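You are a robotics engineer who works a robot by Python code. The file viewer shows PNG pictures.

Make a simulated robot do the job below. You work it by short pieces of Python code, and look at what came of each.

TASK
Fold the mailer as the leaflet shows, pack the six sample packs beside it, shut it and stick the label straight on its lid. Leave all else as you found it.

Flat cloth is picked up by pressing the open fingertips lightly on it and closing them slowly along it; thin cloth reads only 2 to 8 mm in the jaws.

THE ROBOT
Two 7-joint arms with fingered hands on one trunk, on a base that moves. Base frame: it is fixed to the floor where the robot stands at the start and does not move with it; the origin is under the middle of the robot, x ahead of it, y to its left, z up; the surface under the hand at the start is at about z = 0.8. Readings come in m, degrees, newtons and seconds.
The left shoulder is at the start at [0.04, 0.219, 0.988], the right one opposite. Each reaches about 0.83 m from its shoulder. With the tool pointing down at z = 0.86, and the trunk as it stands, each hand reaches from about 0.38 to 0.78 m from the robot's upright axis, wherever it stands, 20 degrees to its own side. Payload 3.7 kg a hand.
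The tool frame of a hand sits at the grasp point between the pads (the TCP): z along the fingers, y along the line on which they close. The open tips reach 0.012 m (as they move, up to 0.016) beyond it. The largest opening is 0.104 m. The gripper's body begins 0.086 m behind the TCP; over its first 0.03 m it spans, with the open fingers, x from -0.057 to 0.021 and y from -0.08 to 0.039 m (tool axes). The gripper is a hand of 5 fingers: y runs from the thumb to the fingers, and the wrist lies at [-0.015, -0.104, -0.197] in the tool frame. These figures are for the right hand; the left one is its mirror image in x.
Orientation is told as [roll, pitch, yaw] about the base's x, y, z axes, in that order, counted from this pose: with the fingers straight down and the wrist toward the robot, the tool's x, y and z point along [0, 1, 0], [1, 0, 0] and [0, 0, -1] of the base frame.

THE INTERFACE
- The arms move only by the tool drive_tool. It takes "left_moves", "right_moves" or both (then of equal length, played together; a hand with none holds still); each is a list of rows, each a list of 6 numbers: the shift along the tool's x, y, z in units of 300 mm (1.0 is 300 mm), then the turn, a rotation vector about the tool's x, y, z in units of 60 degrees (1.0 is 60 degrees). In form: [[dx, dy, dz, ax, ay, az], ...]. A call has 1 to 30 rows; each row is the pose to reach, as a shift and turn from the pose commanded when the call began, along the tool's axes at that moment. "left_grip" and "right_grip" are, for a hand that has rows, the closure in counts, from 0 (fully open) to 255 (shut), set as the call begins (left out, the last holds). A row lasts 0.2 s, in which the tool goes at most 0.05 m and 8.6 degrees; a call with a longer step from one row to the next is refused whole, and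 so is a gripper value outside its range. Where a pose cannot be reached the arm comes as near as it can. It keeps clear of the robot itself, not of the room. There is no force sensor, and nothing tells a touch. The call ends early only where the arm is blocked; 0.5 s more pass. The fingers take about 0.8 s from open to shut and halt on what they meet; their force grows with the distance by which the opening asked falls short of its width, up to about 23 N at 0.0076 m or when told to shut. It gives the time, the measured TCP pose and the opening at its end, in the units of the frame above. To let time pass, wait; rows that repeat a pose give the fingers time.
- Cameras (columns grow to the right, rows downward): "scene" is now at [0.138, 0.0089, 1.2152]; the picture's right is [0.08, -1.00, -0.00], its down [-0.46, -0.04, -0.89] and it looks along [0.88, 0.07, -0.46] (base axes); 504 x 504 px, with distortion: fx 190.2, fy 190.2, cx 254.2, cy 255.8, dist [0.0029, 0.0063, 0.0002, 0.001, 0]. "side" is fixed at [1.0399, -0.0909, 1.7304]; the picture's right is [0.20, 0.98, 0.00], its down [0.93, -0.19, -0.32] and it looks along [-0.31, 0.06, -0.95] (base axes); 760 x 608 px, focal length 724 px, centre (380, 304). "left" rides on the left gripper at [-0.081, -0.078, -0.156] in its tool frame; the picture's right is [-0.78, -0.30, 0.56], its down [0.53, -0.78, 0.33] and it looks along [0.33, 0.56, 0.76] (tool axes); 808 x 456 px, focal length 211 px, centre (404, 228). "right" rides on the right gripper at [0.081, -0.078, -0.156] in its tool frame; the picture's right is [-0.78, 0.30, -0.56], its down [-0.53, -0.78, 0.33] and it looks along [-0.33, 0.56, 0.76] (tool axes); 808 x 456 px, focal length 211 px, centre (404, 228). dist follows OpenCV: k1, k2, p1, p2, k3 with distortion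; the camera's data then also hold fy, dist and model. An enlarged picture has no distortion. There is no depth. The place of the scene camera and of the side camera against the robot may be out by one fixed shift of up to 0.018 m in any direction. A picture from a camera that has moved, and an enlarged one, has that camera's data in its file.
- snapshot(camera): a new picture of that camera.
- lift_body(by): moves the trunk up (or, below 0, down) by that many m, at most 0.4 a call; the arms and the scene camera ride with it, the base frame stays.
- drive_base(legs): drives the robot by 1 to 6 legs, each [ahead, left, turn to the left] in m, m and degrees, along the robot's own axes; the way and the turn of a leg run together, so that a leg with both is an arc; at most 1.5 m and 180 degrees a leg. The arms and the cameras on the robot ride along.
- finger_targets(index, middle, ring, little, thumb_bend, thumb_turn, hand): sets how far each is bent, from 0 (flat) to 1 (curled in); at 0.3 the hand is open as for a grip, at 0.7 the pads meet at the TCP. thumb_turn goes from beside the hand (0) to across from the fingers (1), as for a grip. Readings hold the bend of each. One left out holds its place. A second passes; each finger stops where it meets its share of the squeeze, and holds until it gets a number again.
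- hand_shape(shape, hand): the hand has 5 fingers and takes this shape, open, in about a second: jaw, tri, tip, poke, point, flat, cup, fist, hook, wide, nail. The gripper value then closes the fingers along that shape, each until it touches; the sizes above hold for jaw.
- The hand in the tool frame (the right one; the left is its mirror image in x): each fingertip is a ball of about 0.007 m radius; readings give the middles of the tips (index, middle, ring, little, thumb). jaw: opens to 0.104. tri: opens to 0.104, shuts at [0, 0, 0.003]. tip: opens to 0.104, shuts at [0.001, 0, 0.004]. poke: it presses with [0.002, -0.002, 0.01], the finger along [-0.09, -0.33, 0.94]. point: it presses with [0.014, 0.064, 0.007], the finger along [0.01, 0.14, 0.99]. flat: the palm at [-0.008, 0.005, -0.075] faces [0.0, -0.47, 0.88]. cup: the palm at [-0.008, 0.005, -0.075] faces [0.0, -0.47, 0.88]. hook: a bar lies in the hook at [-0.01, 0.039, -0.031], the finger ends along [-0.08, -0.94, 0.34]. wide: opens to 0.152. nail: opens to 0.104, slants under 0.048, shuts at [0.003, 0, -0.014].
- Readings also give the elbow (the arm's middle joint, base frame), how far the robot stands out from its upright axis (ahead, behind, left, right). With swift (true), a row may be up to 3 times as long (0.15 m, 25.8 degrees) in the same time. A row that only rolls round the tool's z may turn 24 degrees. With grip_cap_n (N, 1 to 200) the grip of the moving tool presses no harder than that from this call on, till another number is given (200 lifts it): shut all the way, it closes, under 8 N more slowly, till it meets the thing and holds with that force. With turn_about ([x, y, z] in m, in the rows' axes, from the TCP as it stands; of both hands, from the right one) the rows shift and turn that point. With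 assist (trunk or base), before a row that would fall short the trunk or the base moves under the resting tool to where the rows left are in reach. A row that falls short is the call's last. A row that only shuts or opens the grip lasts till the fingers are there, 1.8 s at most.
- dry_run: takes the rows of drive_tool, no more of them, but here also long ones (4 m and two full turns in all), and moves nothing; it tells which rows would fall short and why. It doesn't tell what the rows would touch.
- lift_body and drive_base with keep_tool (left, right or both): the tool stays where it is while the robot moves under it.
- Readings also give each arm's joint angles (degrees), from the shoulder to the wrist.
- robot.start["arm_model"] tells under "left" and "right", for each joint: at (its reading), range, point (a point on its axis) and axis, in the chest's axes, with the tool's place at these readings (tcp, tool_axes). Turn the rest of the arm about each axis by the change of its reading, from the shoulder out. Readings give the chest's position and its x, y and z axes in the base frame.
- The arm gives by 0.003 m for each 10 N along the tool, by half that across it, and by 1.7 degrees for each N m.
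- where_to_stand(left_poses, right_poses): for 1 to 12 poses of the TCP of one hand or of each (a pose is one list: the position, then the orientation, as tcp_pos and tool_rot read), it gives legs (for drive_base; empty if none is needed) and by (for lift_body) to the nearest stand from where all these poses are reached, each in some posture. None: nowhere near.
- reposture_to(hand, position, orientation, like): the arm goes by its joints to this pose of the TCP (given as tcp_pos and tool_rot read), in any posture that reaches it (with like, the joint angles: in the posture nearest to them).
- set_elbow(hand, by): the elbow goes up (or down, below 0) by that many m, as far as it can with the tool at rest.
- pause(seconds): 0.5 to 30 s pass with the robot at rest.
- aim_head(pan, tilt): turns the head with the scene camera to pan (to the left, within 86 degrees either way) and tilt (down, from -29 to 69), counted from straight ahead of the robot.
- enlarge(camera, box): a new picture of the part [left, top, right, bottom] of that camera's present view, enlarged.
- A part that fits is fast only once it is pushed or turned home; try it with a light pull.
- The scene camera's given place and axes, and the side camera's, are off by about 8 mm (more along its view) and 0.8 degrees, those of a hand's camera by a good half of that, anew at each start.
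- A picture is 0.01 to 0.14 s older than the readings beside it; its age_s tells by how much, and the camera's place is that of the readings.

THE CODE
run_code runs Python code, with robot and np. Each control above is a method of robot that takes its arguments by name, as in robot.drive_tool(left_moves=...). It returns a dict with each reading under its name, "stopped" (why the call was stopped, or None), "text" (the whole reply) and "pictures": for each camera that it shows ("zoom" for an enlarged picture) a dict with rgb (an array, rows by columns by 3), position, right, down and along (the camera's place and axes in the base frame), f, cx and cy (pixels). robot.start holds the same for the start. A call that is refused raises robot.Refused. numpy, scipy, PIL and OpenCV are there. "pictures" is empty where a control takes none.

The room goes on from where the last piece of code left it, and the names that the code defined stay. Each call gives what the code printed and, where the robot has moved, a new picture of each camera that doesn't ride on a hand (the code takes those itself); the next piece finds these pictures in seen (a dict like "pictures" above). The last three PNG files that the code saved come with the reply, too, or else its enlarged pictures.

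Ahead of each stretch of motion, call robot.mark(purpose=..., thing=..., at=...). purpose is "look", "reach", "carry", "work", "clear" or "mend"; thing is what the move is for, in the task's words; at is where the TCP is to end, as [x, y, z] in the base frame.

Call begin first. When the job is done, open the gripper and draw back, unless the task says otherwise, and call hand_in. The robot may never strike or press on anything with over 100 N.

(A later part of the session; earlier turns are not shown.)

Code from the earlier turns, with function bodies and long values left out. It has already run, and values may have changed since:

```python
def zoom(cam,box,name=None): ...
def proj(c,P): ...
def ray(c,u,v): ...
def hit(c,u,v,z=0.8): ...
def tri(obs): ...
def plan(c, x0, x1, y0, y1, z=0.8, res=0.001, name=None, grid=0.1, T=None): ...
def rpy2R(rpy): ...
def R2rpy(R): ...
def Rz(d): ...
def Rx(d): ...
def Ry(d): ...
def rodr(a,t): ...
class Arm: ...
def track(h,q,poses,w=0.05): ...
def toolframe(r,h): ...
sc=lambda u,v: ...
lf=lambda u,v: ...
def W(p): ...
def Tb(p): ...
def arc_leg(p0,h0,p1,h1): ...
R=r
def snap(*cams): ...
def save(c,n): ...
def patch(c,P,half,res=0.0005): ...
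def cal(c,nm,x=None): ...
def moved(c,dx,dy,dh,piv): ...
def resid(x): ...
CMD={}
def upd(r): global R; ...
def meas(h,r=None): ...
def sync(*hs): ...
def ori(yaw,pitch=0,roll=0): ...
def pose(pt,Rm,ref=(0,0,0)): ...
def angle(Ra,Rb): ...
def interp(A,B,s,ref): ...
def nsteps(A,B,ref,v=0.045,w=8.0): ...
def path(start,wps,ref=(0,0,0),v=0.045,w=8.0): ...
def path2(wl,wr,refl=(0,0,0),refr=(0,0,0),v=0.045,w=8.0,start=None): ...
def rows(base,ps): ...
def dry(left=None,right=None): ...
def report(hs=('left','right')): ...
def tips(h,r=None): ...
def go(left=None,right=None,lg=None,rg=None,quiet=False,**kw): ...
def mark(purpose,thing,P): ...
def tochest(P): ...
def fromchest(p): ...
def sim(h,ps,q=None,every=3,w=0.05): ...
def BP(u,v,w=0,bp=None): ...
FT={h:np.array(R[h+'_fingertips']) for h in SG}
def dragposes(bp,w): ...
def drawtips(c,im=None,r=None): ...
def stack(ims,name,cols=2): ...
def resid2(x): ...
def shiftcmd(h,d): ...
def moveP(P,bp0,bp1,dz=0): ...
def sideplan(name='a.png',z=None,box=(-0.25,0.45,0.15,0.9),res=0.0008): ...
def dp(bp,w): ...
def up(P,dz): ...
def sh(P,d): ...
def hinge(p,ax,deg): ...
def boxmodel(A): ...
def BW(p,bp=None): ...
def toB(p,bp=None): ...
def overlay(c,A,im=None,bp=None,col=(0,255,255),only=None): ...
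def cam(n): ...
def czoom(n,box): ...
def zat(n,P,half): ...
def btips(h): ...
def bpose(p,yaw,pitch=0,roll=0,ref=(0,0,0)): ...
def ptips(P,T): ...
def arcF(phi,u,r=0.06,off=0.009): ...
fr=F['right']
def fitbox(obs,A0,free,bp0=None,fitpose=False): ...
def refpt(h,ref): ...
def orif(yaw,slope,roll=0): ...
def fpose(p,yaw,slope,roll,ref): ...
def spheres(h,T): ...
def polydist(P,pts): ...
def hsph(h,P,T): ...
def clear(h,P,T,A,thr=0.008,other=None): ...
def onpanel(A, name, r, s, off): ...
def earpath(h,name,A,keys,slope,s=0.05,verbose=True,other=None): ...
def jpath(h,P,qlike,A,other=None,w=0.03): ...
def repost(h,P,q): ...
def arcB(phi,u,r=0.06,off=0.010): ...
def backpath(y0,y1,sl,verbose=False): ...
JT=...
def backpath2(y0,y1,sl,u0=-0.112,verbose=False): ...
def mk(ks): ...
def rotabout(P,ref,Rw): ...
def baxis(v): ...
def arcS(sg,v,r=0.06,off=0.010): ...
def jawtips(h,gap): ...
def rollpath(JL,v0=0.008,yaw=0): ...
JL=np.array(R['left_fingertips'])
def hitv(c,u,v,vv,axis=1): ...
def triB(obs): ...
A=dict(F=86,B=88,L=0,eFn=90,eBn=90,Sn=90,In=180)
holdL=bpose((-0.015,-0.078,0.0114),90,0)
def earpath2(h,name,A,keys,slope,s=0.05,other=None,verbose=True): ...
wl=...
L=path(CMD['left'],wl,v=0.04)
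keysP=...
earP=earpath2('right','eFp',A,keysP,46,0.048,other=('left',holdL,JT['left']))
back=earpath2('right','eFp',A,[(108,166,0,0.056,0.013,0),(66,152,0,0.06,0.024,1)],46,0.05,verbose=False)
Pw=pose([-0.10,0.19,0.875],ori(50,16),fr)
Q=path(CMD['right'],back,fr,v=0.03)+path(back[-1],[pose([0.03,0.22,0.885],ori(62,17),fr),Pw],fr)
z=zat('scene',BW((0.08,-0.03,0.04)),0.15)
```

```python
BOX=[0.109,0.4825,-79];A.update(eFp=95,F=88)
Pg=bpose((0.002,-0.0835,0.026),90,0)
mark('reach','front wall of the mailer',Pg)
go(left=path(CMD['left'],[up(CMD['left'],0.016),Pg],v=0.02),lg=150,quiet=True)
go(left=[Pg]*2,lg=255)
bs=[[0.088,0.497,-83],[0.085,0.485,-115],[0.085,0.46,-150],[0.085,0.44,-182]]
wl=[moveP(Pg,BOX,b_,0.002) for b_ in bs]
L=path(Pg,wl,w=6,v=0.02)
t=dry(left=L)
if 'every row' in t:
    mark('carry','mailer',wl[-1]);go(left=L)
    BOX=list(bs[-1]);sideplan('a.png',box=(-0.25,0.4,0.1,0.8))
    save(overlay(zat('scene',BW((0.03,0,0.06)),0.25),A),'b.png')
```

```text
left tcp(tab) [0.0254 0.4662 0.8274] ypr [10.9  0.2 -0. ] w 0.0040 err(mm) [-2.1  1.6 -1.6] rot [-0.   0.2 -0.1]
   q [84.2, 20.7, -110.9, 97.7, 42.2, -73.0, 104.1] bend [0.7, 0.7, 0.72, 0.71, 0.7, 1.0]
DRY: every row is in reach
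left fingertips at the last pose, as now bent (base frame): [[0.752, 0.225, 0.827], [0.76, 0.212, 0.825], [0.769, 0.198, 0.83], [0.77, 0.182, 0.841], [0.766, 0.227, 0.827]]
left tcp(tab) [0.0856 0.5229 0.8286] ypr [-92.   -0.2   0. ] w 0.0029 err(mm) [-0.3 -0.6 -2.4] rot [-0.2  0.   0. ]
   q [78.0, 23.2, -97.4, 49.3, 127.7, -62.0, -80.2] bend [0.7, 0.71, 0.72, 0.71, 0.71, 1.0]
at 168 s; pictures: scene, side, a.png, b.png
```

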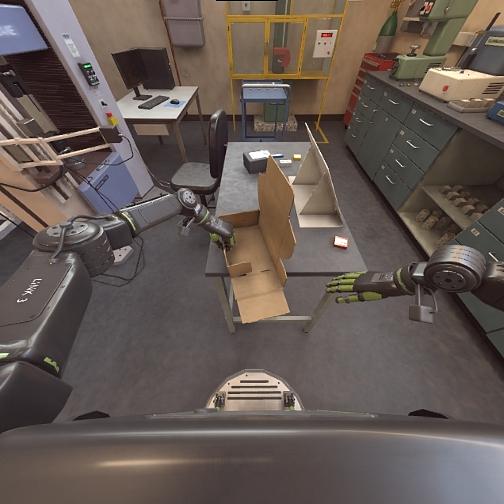

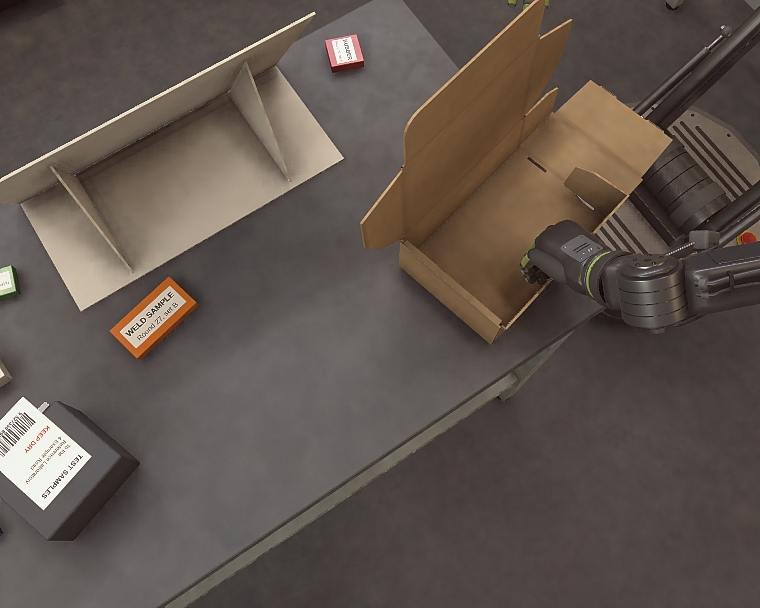

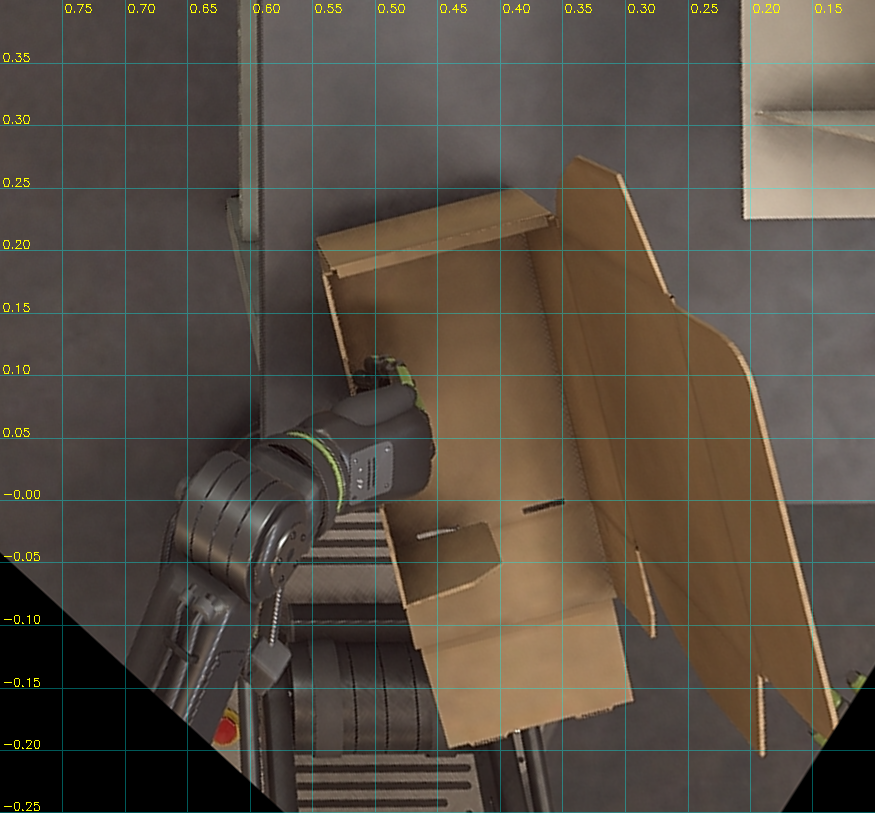

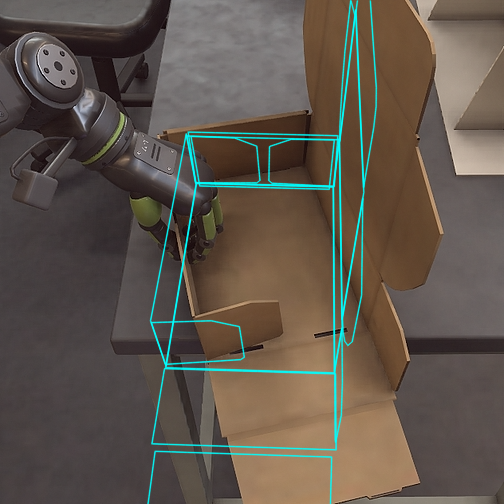

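```python
BOX=[0.102,0.438,-165.9]
holdL=bpose((0.0,-0.061,0.0114),90,0)
keysBp=[(p,180-y,-ro,r_,off,1) for p,y,ro,r_,off in [(-14,-50,0,0.056,0.0135),(0,-48,0,0.056,0.0135),(35,-36,-3,0.056,0.0105),(65,-20,-6,0.058,0.0105),(95,-6,-10,0.06,0.0105),(118,0,-14,0.063,0.013),(137,4,-18,0.066,0.016)]]
earP=earpath2('right','eBp',A,keysBp,42,0.048,other=('left',holdL,JT['left']))
L=[CMD['left']]*2+path(CMD['left'],[up(holdL,0.012),up(holdL,-0.007)+(0.007,)],v=0.02)
Q=path(CMD['right'],earP[:1],fr,v=0.025);Q2=path(earP[0],earP[1:],fr,v=0.018)
n=max(len(L),len(Q));t=dry(L+[L[-1]]*(n+len(Q2)-len(L)),Q+[Q[-1]]*(n-len(Q))+Q2)
if 'every row' in t:
    mark('reach','ear of the back wall',earP[0]);go(L,Q,lg=0)
    sideplan('a.png',box=(-0.25,0.4,0.1,0.8))
    save(overlay(zat('side',BW((0.08,0,0.04)),0.2),A),'b.png');save(overlay(cam('left'),A),'c.png')
```

```text
-14 [0.176 0.11  0.05 ] 
0 [0.181 0.097 0.05 ] eBp:idxT -0,midT 4,idx 5
35 [0.177 0.06  0.052] eBp:midT 1,idxT 6,mid 8
65 [0.159 0.036 0.053] eBp:midT 1
95 [0.13  0.023 0.053] eBp:midT 2,ringT 6
118 [0.107 0.022 0.053] eFp:idxT -1,idx 1 | eBp:ringT 3,midT 4
137 [0.088 0.027 0.053] eBp:ringT 1,ring 6,midT 7,litT 7
DRY: every row is in reach
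left fingertips at the last pose, as now bent (base frame): [[0.726, 0.213, 0.803], [0.742, 0.201, 0.802], [0.753, 0.19, 0.807], [0.757, 0.175, 0.817], [0.741, 0.217, 0.803]]
right fingertips at the last pose, as now bent (base frame): [[0.632, 0.245, 0.869], [0.616, 0.231, 0.856], [0.592, 0.23, 0.857], [0.562, 0.237, 0.87], [0.641, 0.283, 0.907]]
left tcp(tab) [0.0873 0.497  0.813 ] ypr [-75.6  -1.6   0. ] w 0.0938 err(mm) [ 0.2 -0.1  5.6] rot [-1.6 -0.4  0.3]
   q [77.2, 25.5, -100.8, 59.0, 123.5, -44.6, -60.6] bend [0.31, 0.31, 0.3, 0.3, 0.38, 0.97]
right tcp(tab) [-0.0976  0.1941  0.8599] ypr [64.2 13.7  0.2] w 0.0001 err(mm) [ 0.7 -1.7  0.1] rot [0.4 0.  0.1]
   q [64.5, 62.5, -78.9, 115.5, 79.7, -61.9, -13.2] bend [0.0, 0.0, 0.01, 0.0, 0.32, 0.0]
at 172 s; pictures: scene, side, a.png, b.png, c.png
```

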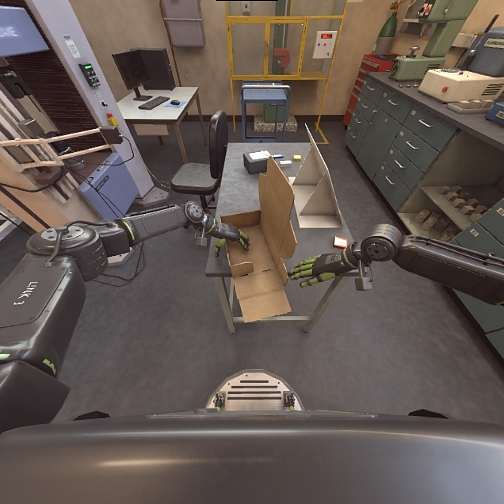

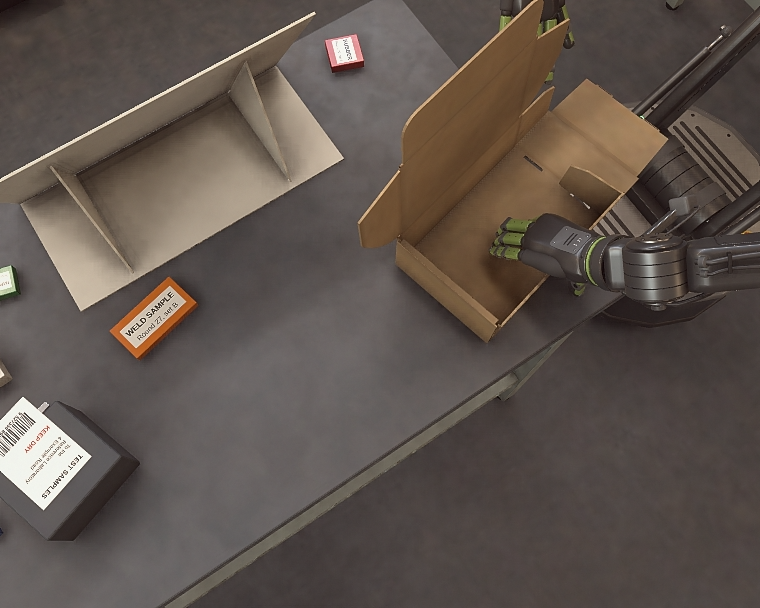

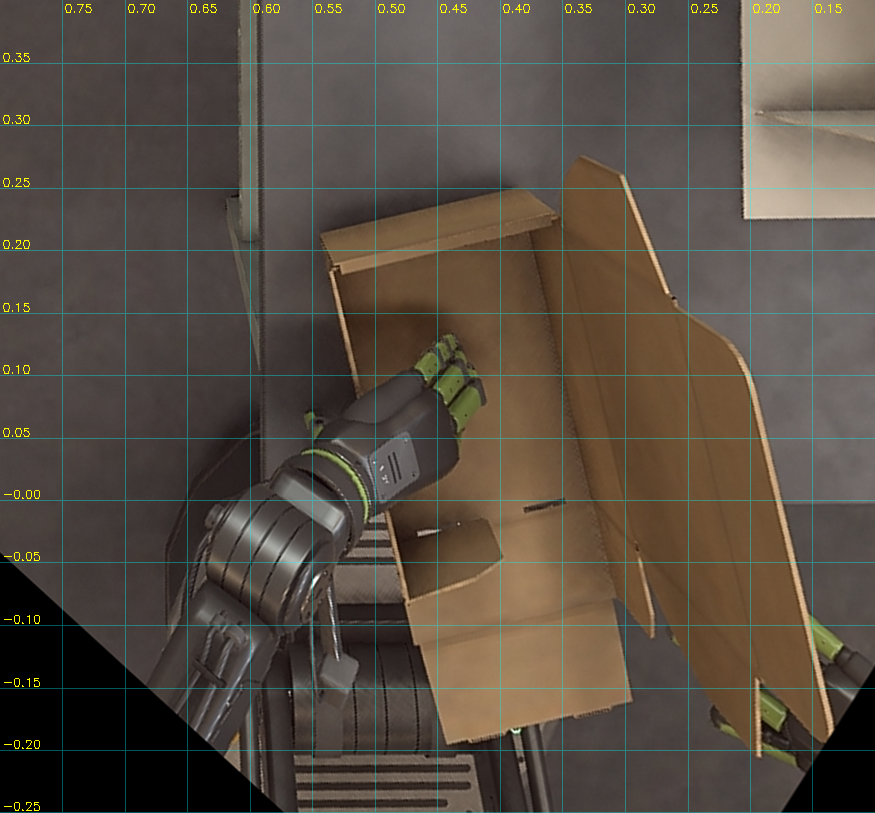

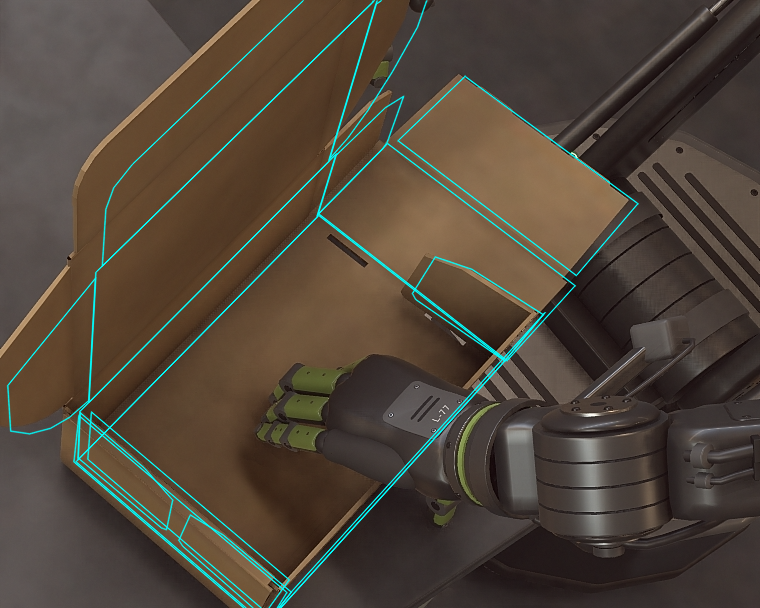

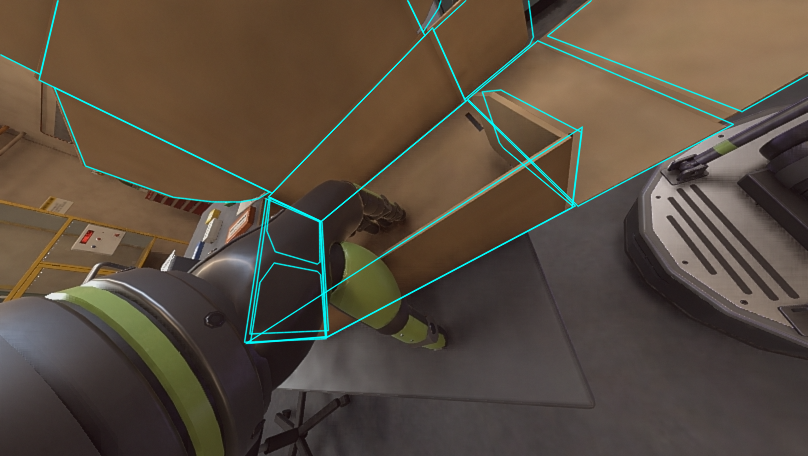

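```python
BOX=[0.1046,0.4335,-167.0];A.update(B=86,L=-1)
keysBp=[(p,180-y,-ro,r_,off,1) for p,y,ro,r_,off in [(0,-48,0,0.056,0.0135),(35,-36,-3,0.056,0.0105),(65,-20,-8,0.058,0.0105),(95,-6,-16,0.06,0.0105),(118,0,-22,0.062,0.012),(135,4,-24,0.065,0.015)]]
earP=earpath2('right','eBp',A,keysBp,42,0.05,other=('left',holdL,JT['left']))
mark('work','ear of the back wall',earP[-1]);go(right=path(CMD['right'],earP,fr,v=0.018))
z=zat('side',BW((0.1,0.0,0.04)),0.12);save(overlay(z,dict(A,eBp=133),only=['B','eBp','eFp','base']),'a.png')
back=earpath2('right','eBp',A,[(110,182,18,0.063,0.014,1),(68,196,6,0.06,0.02,1)],42,0.05,verbose=False)
mark('clear','ear of the back wall',back[-1]);go(right=path(CMD['right'],back,fr,v=0.03))
A['eBp']=90
z=zat('side',BW((0.1,0.0,0.04)),0.12);save(overlay(z,A,only=['B','eBp','eFp','base']),'b.png')
def mir(p): return (-p[0],p[1],p[2])
preP=[fpose(mir((-0.195,0.118,0.035)),180+50,38,0,fr),fpose(mir((-0.195,0.118,-0.045)),180+66,33,0,fr),fpose(mir((-0.192,0.058,-0.048)),180+68,33,0,fr)]
ksS=[(0,0.058,.064,0.030,-68,33),(25,0.056,.064,0.027,-64,33),(48,0.05,.064,0.022,-50,32),(68,0.04,.064,0.016,-34,32),(88,0.026,.066,0.011,-20,32)]
foP=[fpose(mir(arcS(sg,v,r_,off)),180-y,s,0,fr) for sg,v,r_,off,y,s in ksS]+[fpose((0.137,0.018,0.118),190,32,0,fr)]
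JR=JL*[-1,1,1];jfr=JR[1]
ks=[(-0.014,0.124,-5),(0.017,0.124,-12),(0.040,0.110,-17),(0.050,0.087,-21),(0.051,0.066,-15),(0.052,0.048,-7),(0.0525,0.031,0)]
rollP=[bpose((0.128-x,0.008,z_),180,p,0,jfr) for x,z_,p in ks]
Q1=path(CMD['right'],preP,fr,v=0.035);Q2=path(preP[-1],foP,fr,v=0.016);Q3=path(foP[-1],rollP,jfr,v=0.014)
print([s for s in [clear('right',P,FT['right'],A,other=('left',holdL,JT['left'])) for P in Q1] if s])
print([s for s in [clear('right',P,JR,dict(A,Sp=200),other=('left',holdL,JT['left'])) for P in Q3] if s])
sim('right',Q1+Q2+Q3,every=4);dry(right=Q1+Q2);dry(right=Q1+Q2+Q3);
```

```text
0 [0.181 0.099 0.052] eBp:idxT -0,midT 4,idx 5
35 [0.177 0.062 0.055] eBp:midT 2,idxT 6,mid 8
65 [0.159 0.038 0.056] eBp:midT 2
95 [0.13  0.025 0.057] eBp:midT 2
118 [0.106 0.025 0.057] eFp:idxT 4,idx 7 | eBp:midT 3,ringT 4
135 [0.09  0.029 0.057] eBp:ringT 2,midT 6,ring 7
right tcp(tab) [-0.0817  0.4049  0.8758] ypr [-2.5 16.  18.3] w 0.0001 err(mm) [-0.2 -0.5  1.8] rot [ 0.   0.2 -0.1]
   q [57.9, 30.0, -72.6, 116.4, 45.5, -83.5, 89.4] bend [0.0, 0.0, 0.01, 0.0, 0.32, 0.0]
right tcp(tab) [-0.1502  0.3232  0.867 ] ypr [26.2 14.   4.4] w 0.0001 err(mm) [ 0.2  0.2 -0. ] rot [-0.1 -0.2  0.1]
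   q [61.3, 44.3, -79.8, 130.7, 50.3, -79.8, 60.0] bend [0.0, 0.0, 0.01, 0.0, 0.32, 0.0]
['Ip:th 6,thT 7']
['HANDS:idx-idxP 39', 'HANDS:idx-idxP 34', 'HANDS:mid-idx 30']
0 [ 61.  51. -80. 130.  53. -72.  47.] elbow [-0.26 -0.04  1.08] wrist [-0.18  0.24  1.08] 
4 [ 61.  68. -82. 118.  79. -52. -15.] elbow [-0.33 -0.09  1.11] wrist [-0.13  0.12  1.05] 
8 [ 52.  57. -82.  98.  91. -45. -50.] elbow [-0.3  -0.06  1.06] wrist [-0.09  0.11  0.95] 
12 [ 53.  56. -80. 105.  85. -48. -40.] elbow [-0.3  -0.06  1.07] wrist [-0.1   0.14  0.98] 
16 [ 53.  61. -78. 117.  72. -48. -14.] elbow [-0.31 -0.07  1.08] wrist [-0.14  0.16  1.02] 
20 [ 50.  51. -73. 130.  42. -67.  38.] elbow [-0.28 -0.04  1.04] wrist [-0.19  0.24  1.05] 
24 [ 56.  39. -72. 133.  38. -87.  59.] elbow [-0.23  0.01  1.04] wrist [-0.2   0.29  1.1 ] 
28 [ 62.  32. -75. 129.  35. -92.  69.] elbow [-0.2   0.04  1.05] wrist [-0.19  0.33  1.11] 
32 [ 65.  27. -79. 123.  27. -91.  75.] elbow [-0.18  0.07  1.06] wrist [-0.18  0.36  1.11] 
36 [ 62.  26. -83. 117.  13. -81.  77.] elbow [-0.19  0.07  1.04] wrist [-0.16  0.36  1.06] 
40 [ 58.  25. -84. 111.  11. -76.  75.] elbow [-0.2   0.08  1.02] wrist [-0.15  0.36  1.03] 
44 [ 61.  21. -81. 100.  29. -76.  67.] elbow [-0.19  0.09  1.03] wrist [-0.1   0.37  1.03] 
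DRY: every row is in reach
right fingertips at the last pose, as now bent (base frame): [[0.603, 0.296, 0.927], [0.593, 0.274, 0.921], [0.571, 0.265, 0.926], [0.542, 0.263, 0.941], [0.596, 0.345, 0.952]]
DRY: every row is in reach
right fingertips at the last pose, as now bent (base frame): [[0.693, 0.189, 0.862], [0.68, 0.169, 0.856], [0.656, 0.164, 0.861], [0.626, 0.168, 0.874], [0.694, 0.239, 0.884]]
at 179 s; pictures: scene, side, a.png, b.png
```

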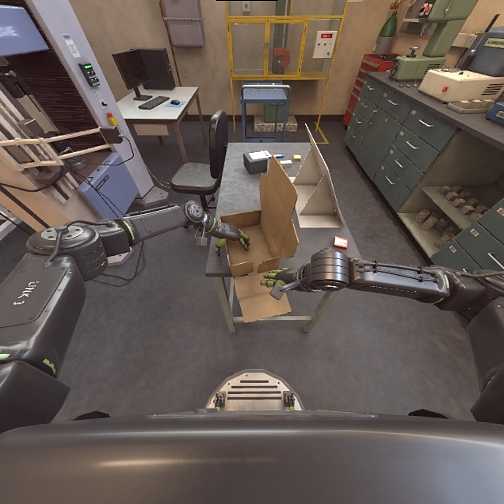

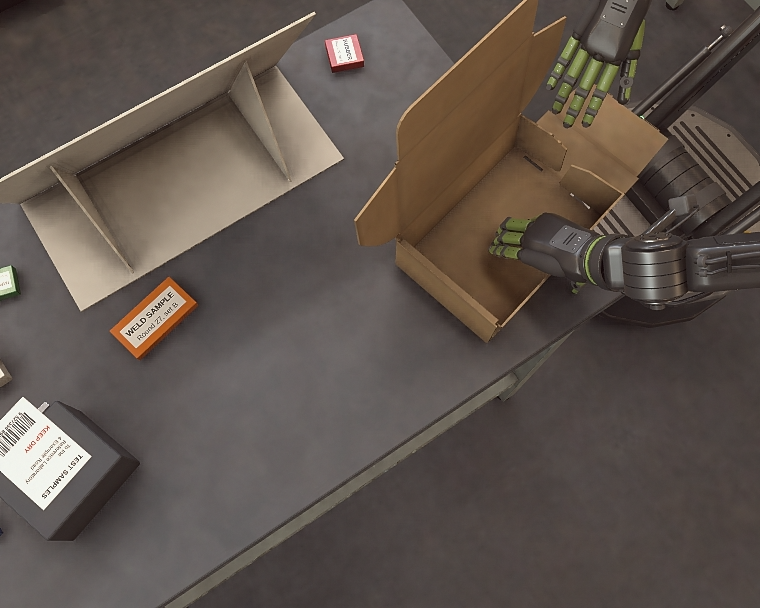

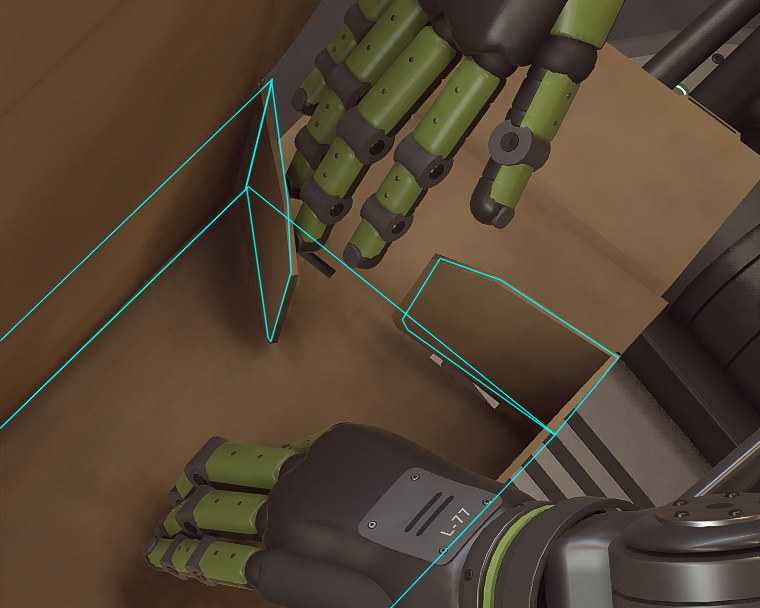

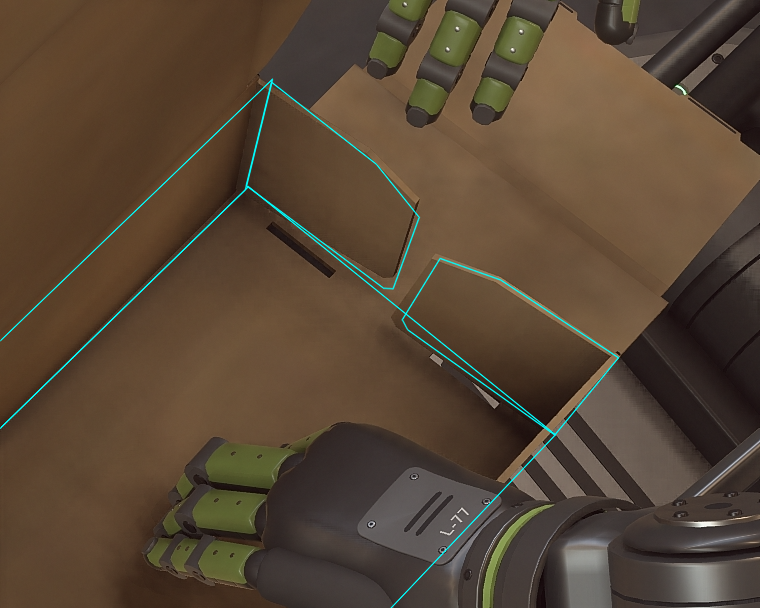

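```python
mark('reach','side of the mailer',preP[-1]);go(right=Q1,quiet=True)
mark('work','side of the mailer',foP[-1]);go(right=Q2);print(btips('right'))
A.update(Sp=90,B=84)
z=zat('side',BW((0.1,0.0,0.07)),0.15);save(overlay(z,A,only=['B','F','eBp','eFp','base','Sp','Ip']),'a.png')
save(overlay(cam('left'),A,only=['B','F','eBp','eFp','base','Sp','Ip']),'b.png')
```

```text
right tcp(tab) [-0.1277  0.3524  0.9096] ypr [22.8  4.2  0.2] w 0.0001 err(mm) [-0.1 -0.6  0.7] rot [ 0.1  0.3 -0.2]
   q [61.9, 37.0, -75.6, 134.0, 41.0, -89.8, 65.8] bend [0.0, 0.0, 0.0, 0.0, 0.32, 0.0]
[[ 0.1493 -0.0019  0.1249]
 [ 0.1367  0.0181  0.1174]
 [ 0.1404  0.0424  0.124 ]
 [ 0.1585  0.0678  0.1374]
 [ 0.1925 -0.0237  0.1489]]
at 186 s; pictures: scene, side, a.png, b.png
```

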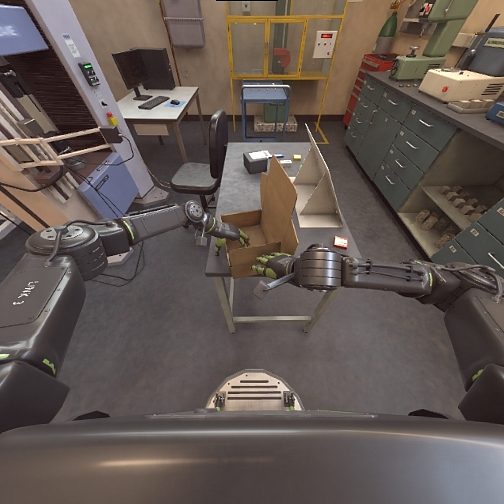

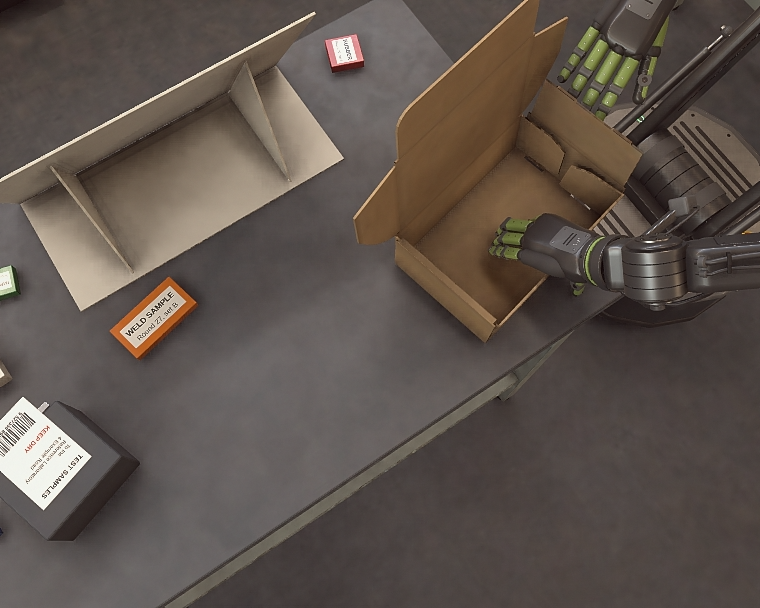

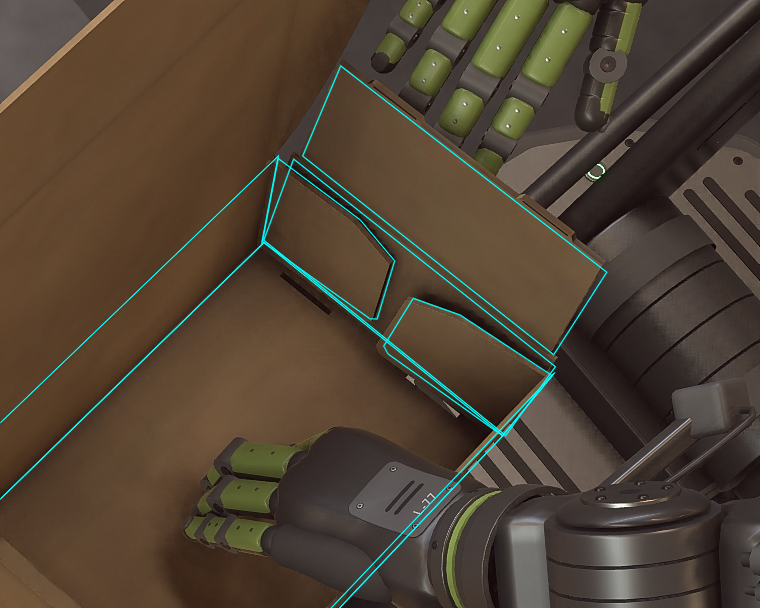

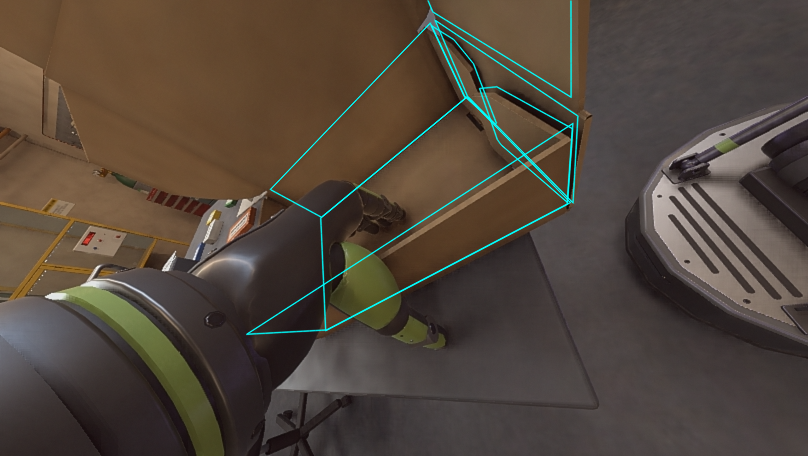

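```python
mark('work','side of the mailer',rollP[-1])
upd(robot.hand_shape(shape='jaw',hand='right'))
go(right=path(CMD['right'],rollP[:3],jfr,v=0.014)+path(rollP[2],rollP[3:],jfr,v=0.011),rg=132);print(btips('right'))
A['Ip']=146
z=zat('side',BW((0.1,0.0,0.05)),0.12);save(overlay(z,A,only=['B','F','base','Sp','Ip']),'a.png')
save(czoom('left',[380,0,640,200]),'b.png')
```

```text
right tcp(tab) [-0.0013  0.413   0.8378] ypr [13.1  0.  -0.2] w 0.0496 err(mm) [-0.6  0.1  0.7] rot [-0.2 -0.   0.1]
   q [60.6, 21.5, -80.7, 101.2, 29.2, -77.1, 66.5] bend [0.5, 0.51, 0.51, 0.51, 0.53, 1.0]
[[ 0.0763 -0.0098  0.0312]
 [ 0.0757  0.0073  0.0307]
 [ 0.0754  0.0243  0.035 ]
 [ 0.0726  0.0389  0.047 ]
 [ 0.1418 -0.0037  0.0315]]
at 192 s; pictures: scene, side, a.png, b.png
```

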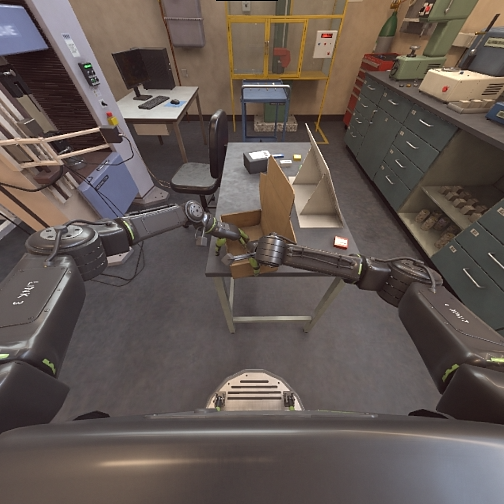

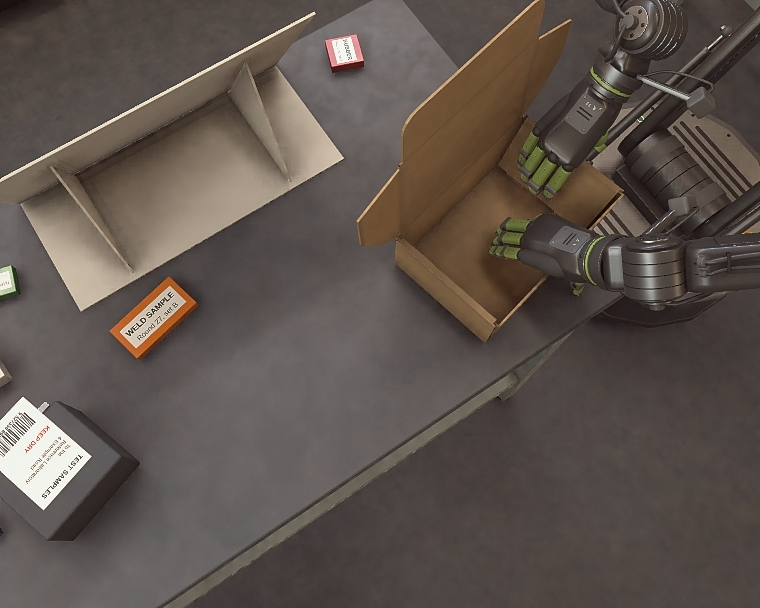

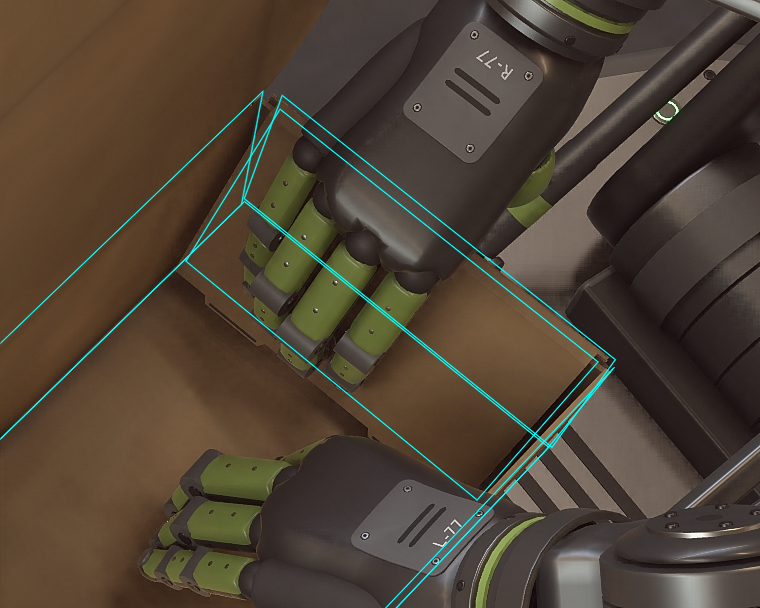

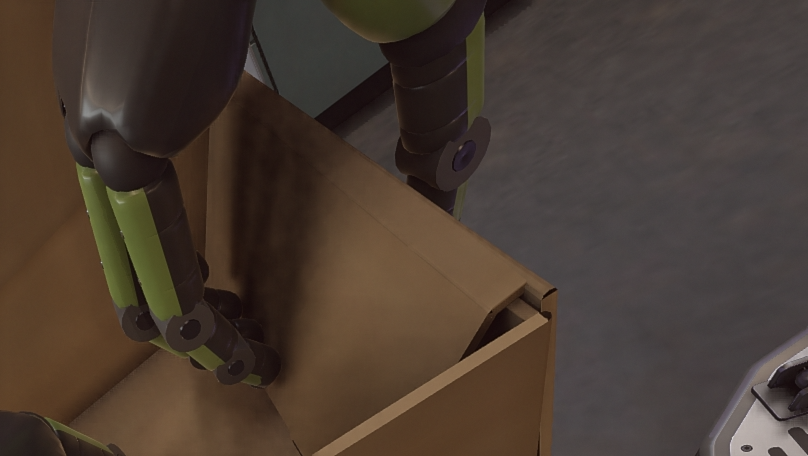

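```python
Pq=bpose((0.128-0.007,0.0,0.030),180,0,0)
Pt=bpose((0.128-0.004,0.0,0.031),180,-15,0)
Pe=bpose((0.128-0.003,0.0,0.029),180,3,0)
mark('work','side of the mailer',Pe)
go(right=path(CMD['right'],[Pq],v=0.007)+[Pq]+path(Pq,[Pt],w=3)+[Pt],rg=255);print(btips('right'))
save(zat('side',BW((0.11,0.0,0.03)),0.09),'a.png')
if R['right_width']<0.0135:
    go(right=path(Pt,[Pe],w=4));print(btips('right'))
    save(zat('side',BW((0.11,0.0,0.03)),0.09),'b.png');save(czoom('left',[380,0,640,200]),'c.png')
```

```text
right tcp(tab) [-0.0171  0.4048  0.8338] ypr [ 12.9 -14.7   0. ] w 0.0229 err(mm) [-0.9 -0.8 -0.2] rot [-0.1  0.3 -0.1]
   q [54.1, 26.5, -85.2, 111.5, 6.0, -75.2, 77.1] bend [0.52, 0.51, 0.52, 0.54, 0.74, 1.0]
[[ 0.0947 -0.0044  0.0345]
 [ 0.093   0.0118  0.035 ]
 [ 0.0952  0.0289  0.0386]
 [ 0.0994  0.0422  0.0496]
 [ 0.1293  0.0013  0.0262]]
at 195 s; pictures: scene, side, a.png
```

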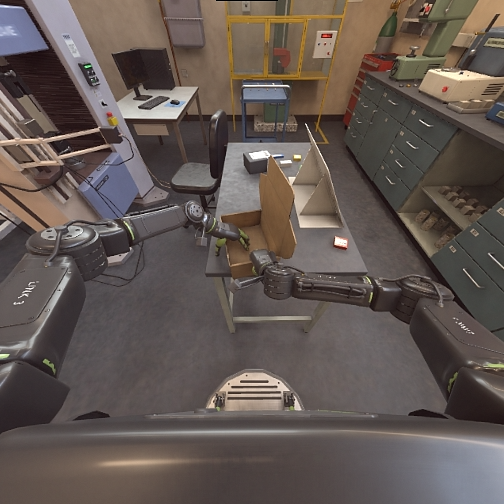

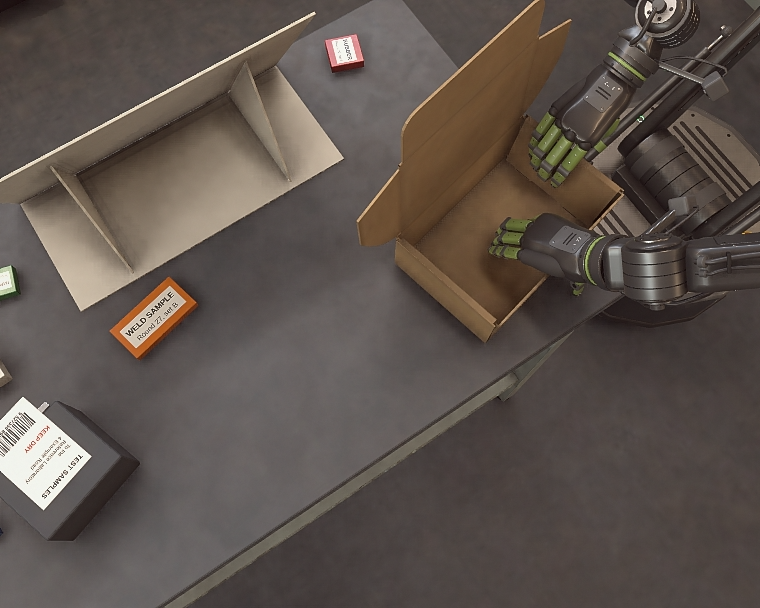

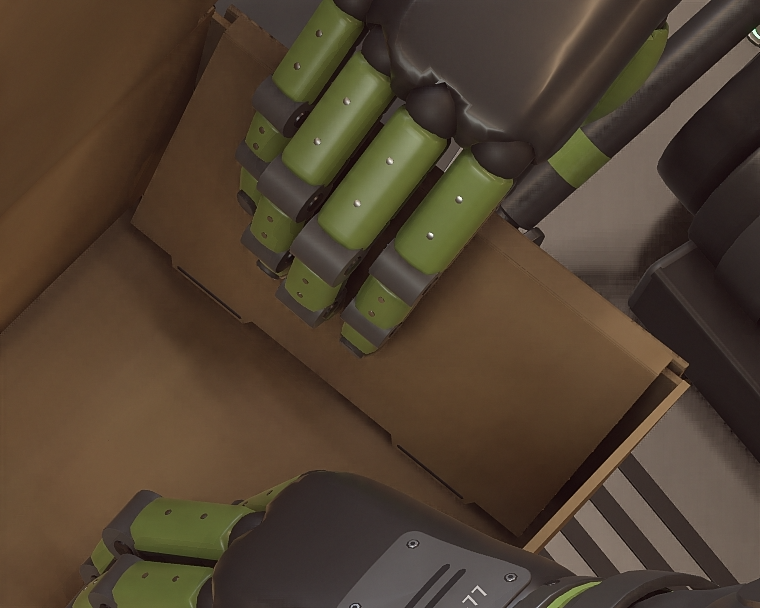

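```python
z1=czoom('left',[480,80,620,160]);save(z1,'a.png')
z2=zat('side',BW((0.115,-0.06,0.04)),0.05);save(z2,'b.png')
z3=czoom('right',[330,130,520,237]);save(z3,'c.png')
report()
```

```text
left tcp(tab) [0.0875 0.4955 0.8125] ypr [-75.8  -1.9   0.3] w 0.0962 err(mm) [ 0.3 -1.6  5.1] rot [-1.8 -0.8  0.1]
   q [77.2, 25.5, -100.7, 59.4, 123.3, -44.3, -60.7] bend [0.31, 0.3, 0.3, 0.3, 0.35, 0.97]
right tcp(tab) [-0.0171  0.4048  0.8338] ypr [ 12.9 -14.7   0. ] w 0.0229 err(mm) [-0.9 -0.8 -0.2] rot [-0.1  0.3 -0.1]
   q [54.1, 26.5, -85.2, 111.5, 6.0, -75.2, 77.1] bend [0.52, 0.51, 0.52, 0.54, 0.74, 1.0]
at 197 s; pictures: a.png, b.png, c.png
```

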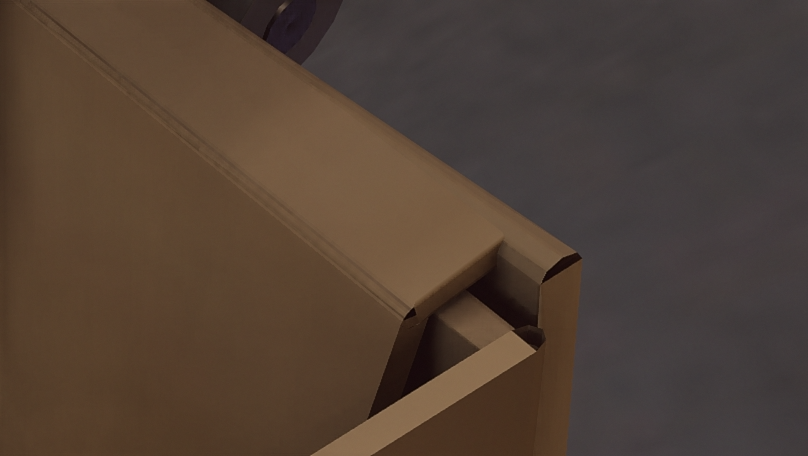

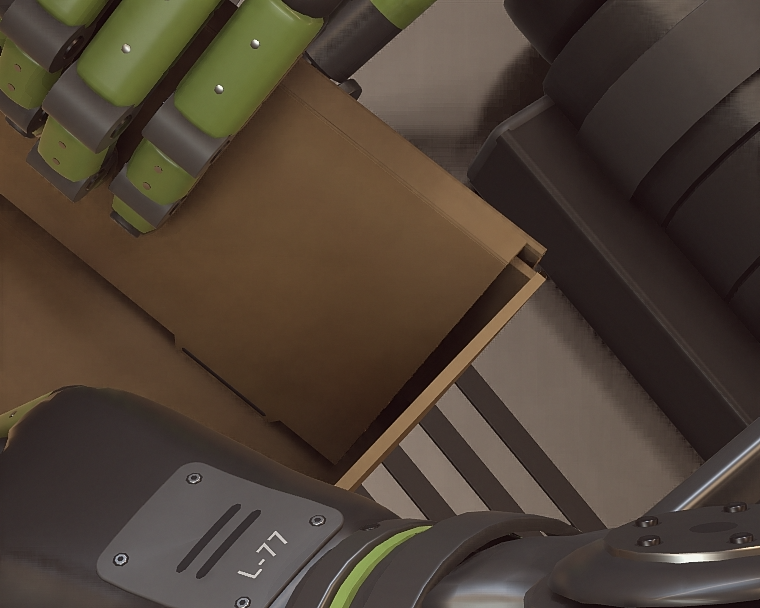

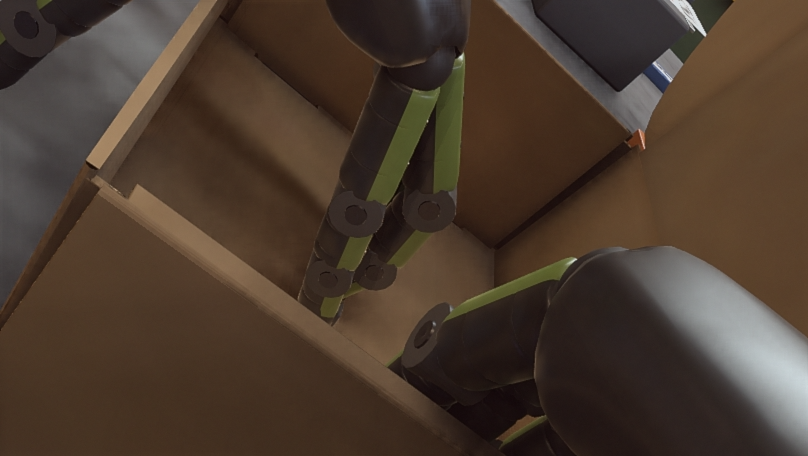

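```python
Pt2=bpose((0.128+0.003,0.0,0.032),180,-23,0)
mark('work','side of the mailer',Pt2)
go(right=path(CMD['right'],[Pt2],w=2.5,v=0.003)+[Pt2]*2,rg=255);print(btips('right'))
save(zat('side',BW((0.11,0.0,0.03)),0.09),'a.png')
z1=czoom('left',[480,80,620,160]);save(z1,'b.png')
```

```text
right tcp(tab) [-0.0214  0.405   0.8316] ypr [ 13.4 -22.3  -0.2] w 0.0234 err(mm) [ 1.6  1.  -3.4] rot [-0.3  0.6  0.3]
   q [50.3, 28.2, -87.5, 114.0, -6.9, -73.9, 81.2] bend [0.54, 0.54, 0.54, 0.55, 0.74, 1.0]
[[ 0.1021 -0.0065  0.0357]
 [ 0.1019  0.01    0.0356]
 [ 0.1032  0.0265  0.0391]
 [ 0.1071  0.041   0.0507]
 [ 0.132  -0.0011  0.0266]]
at 198 s; pictures: scene, side, a.png, b.png
```

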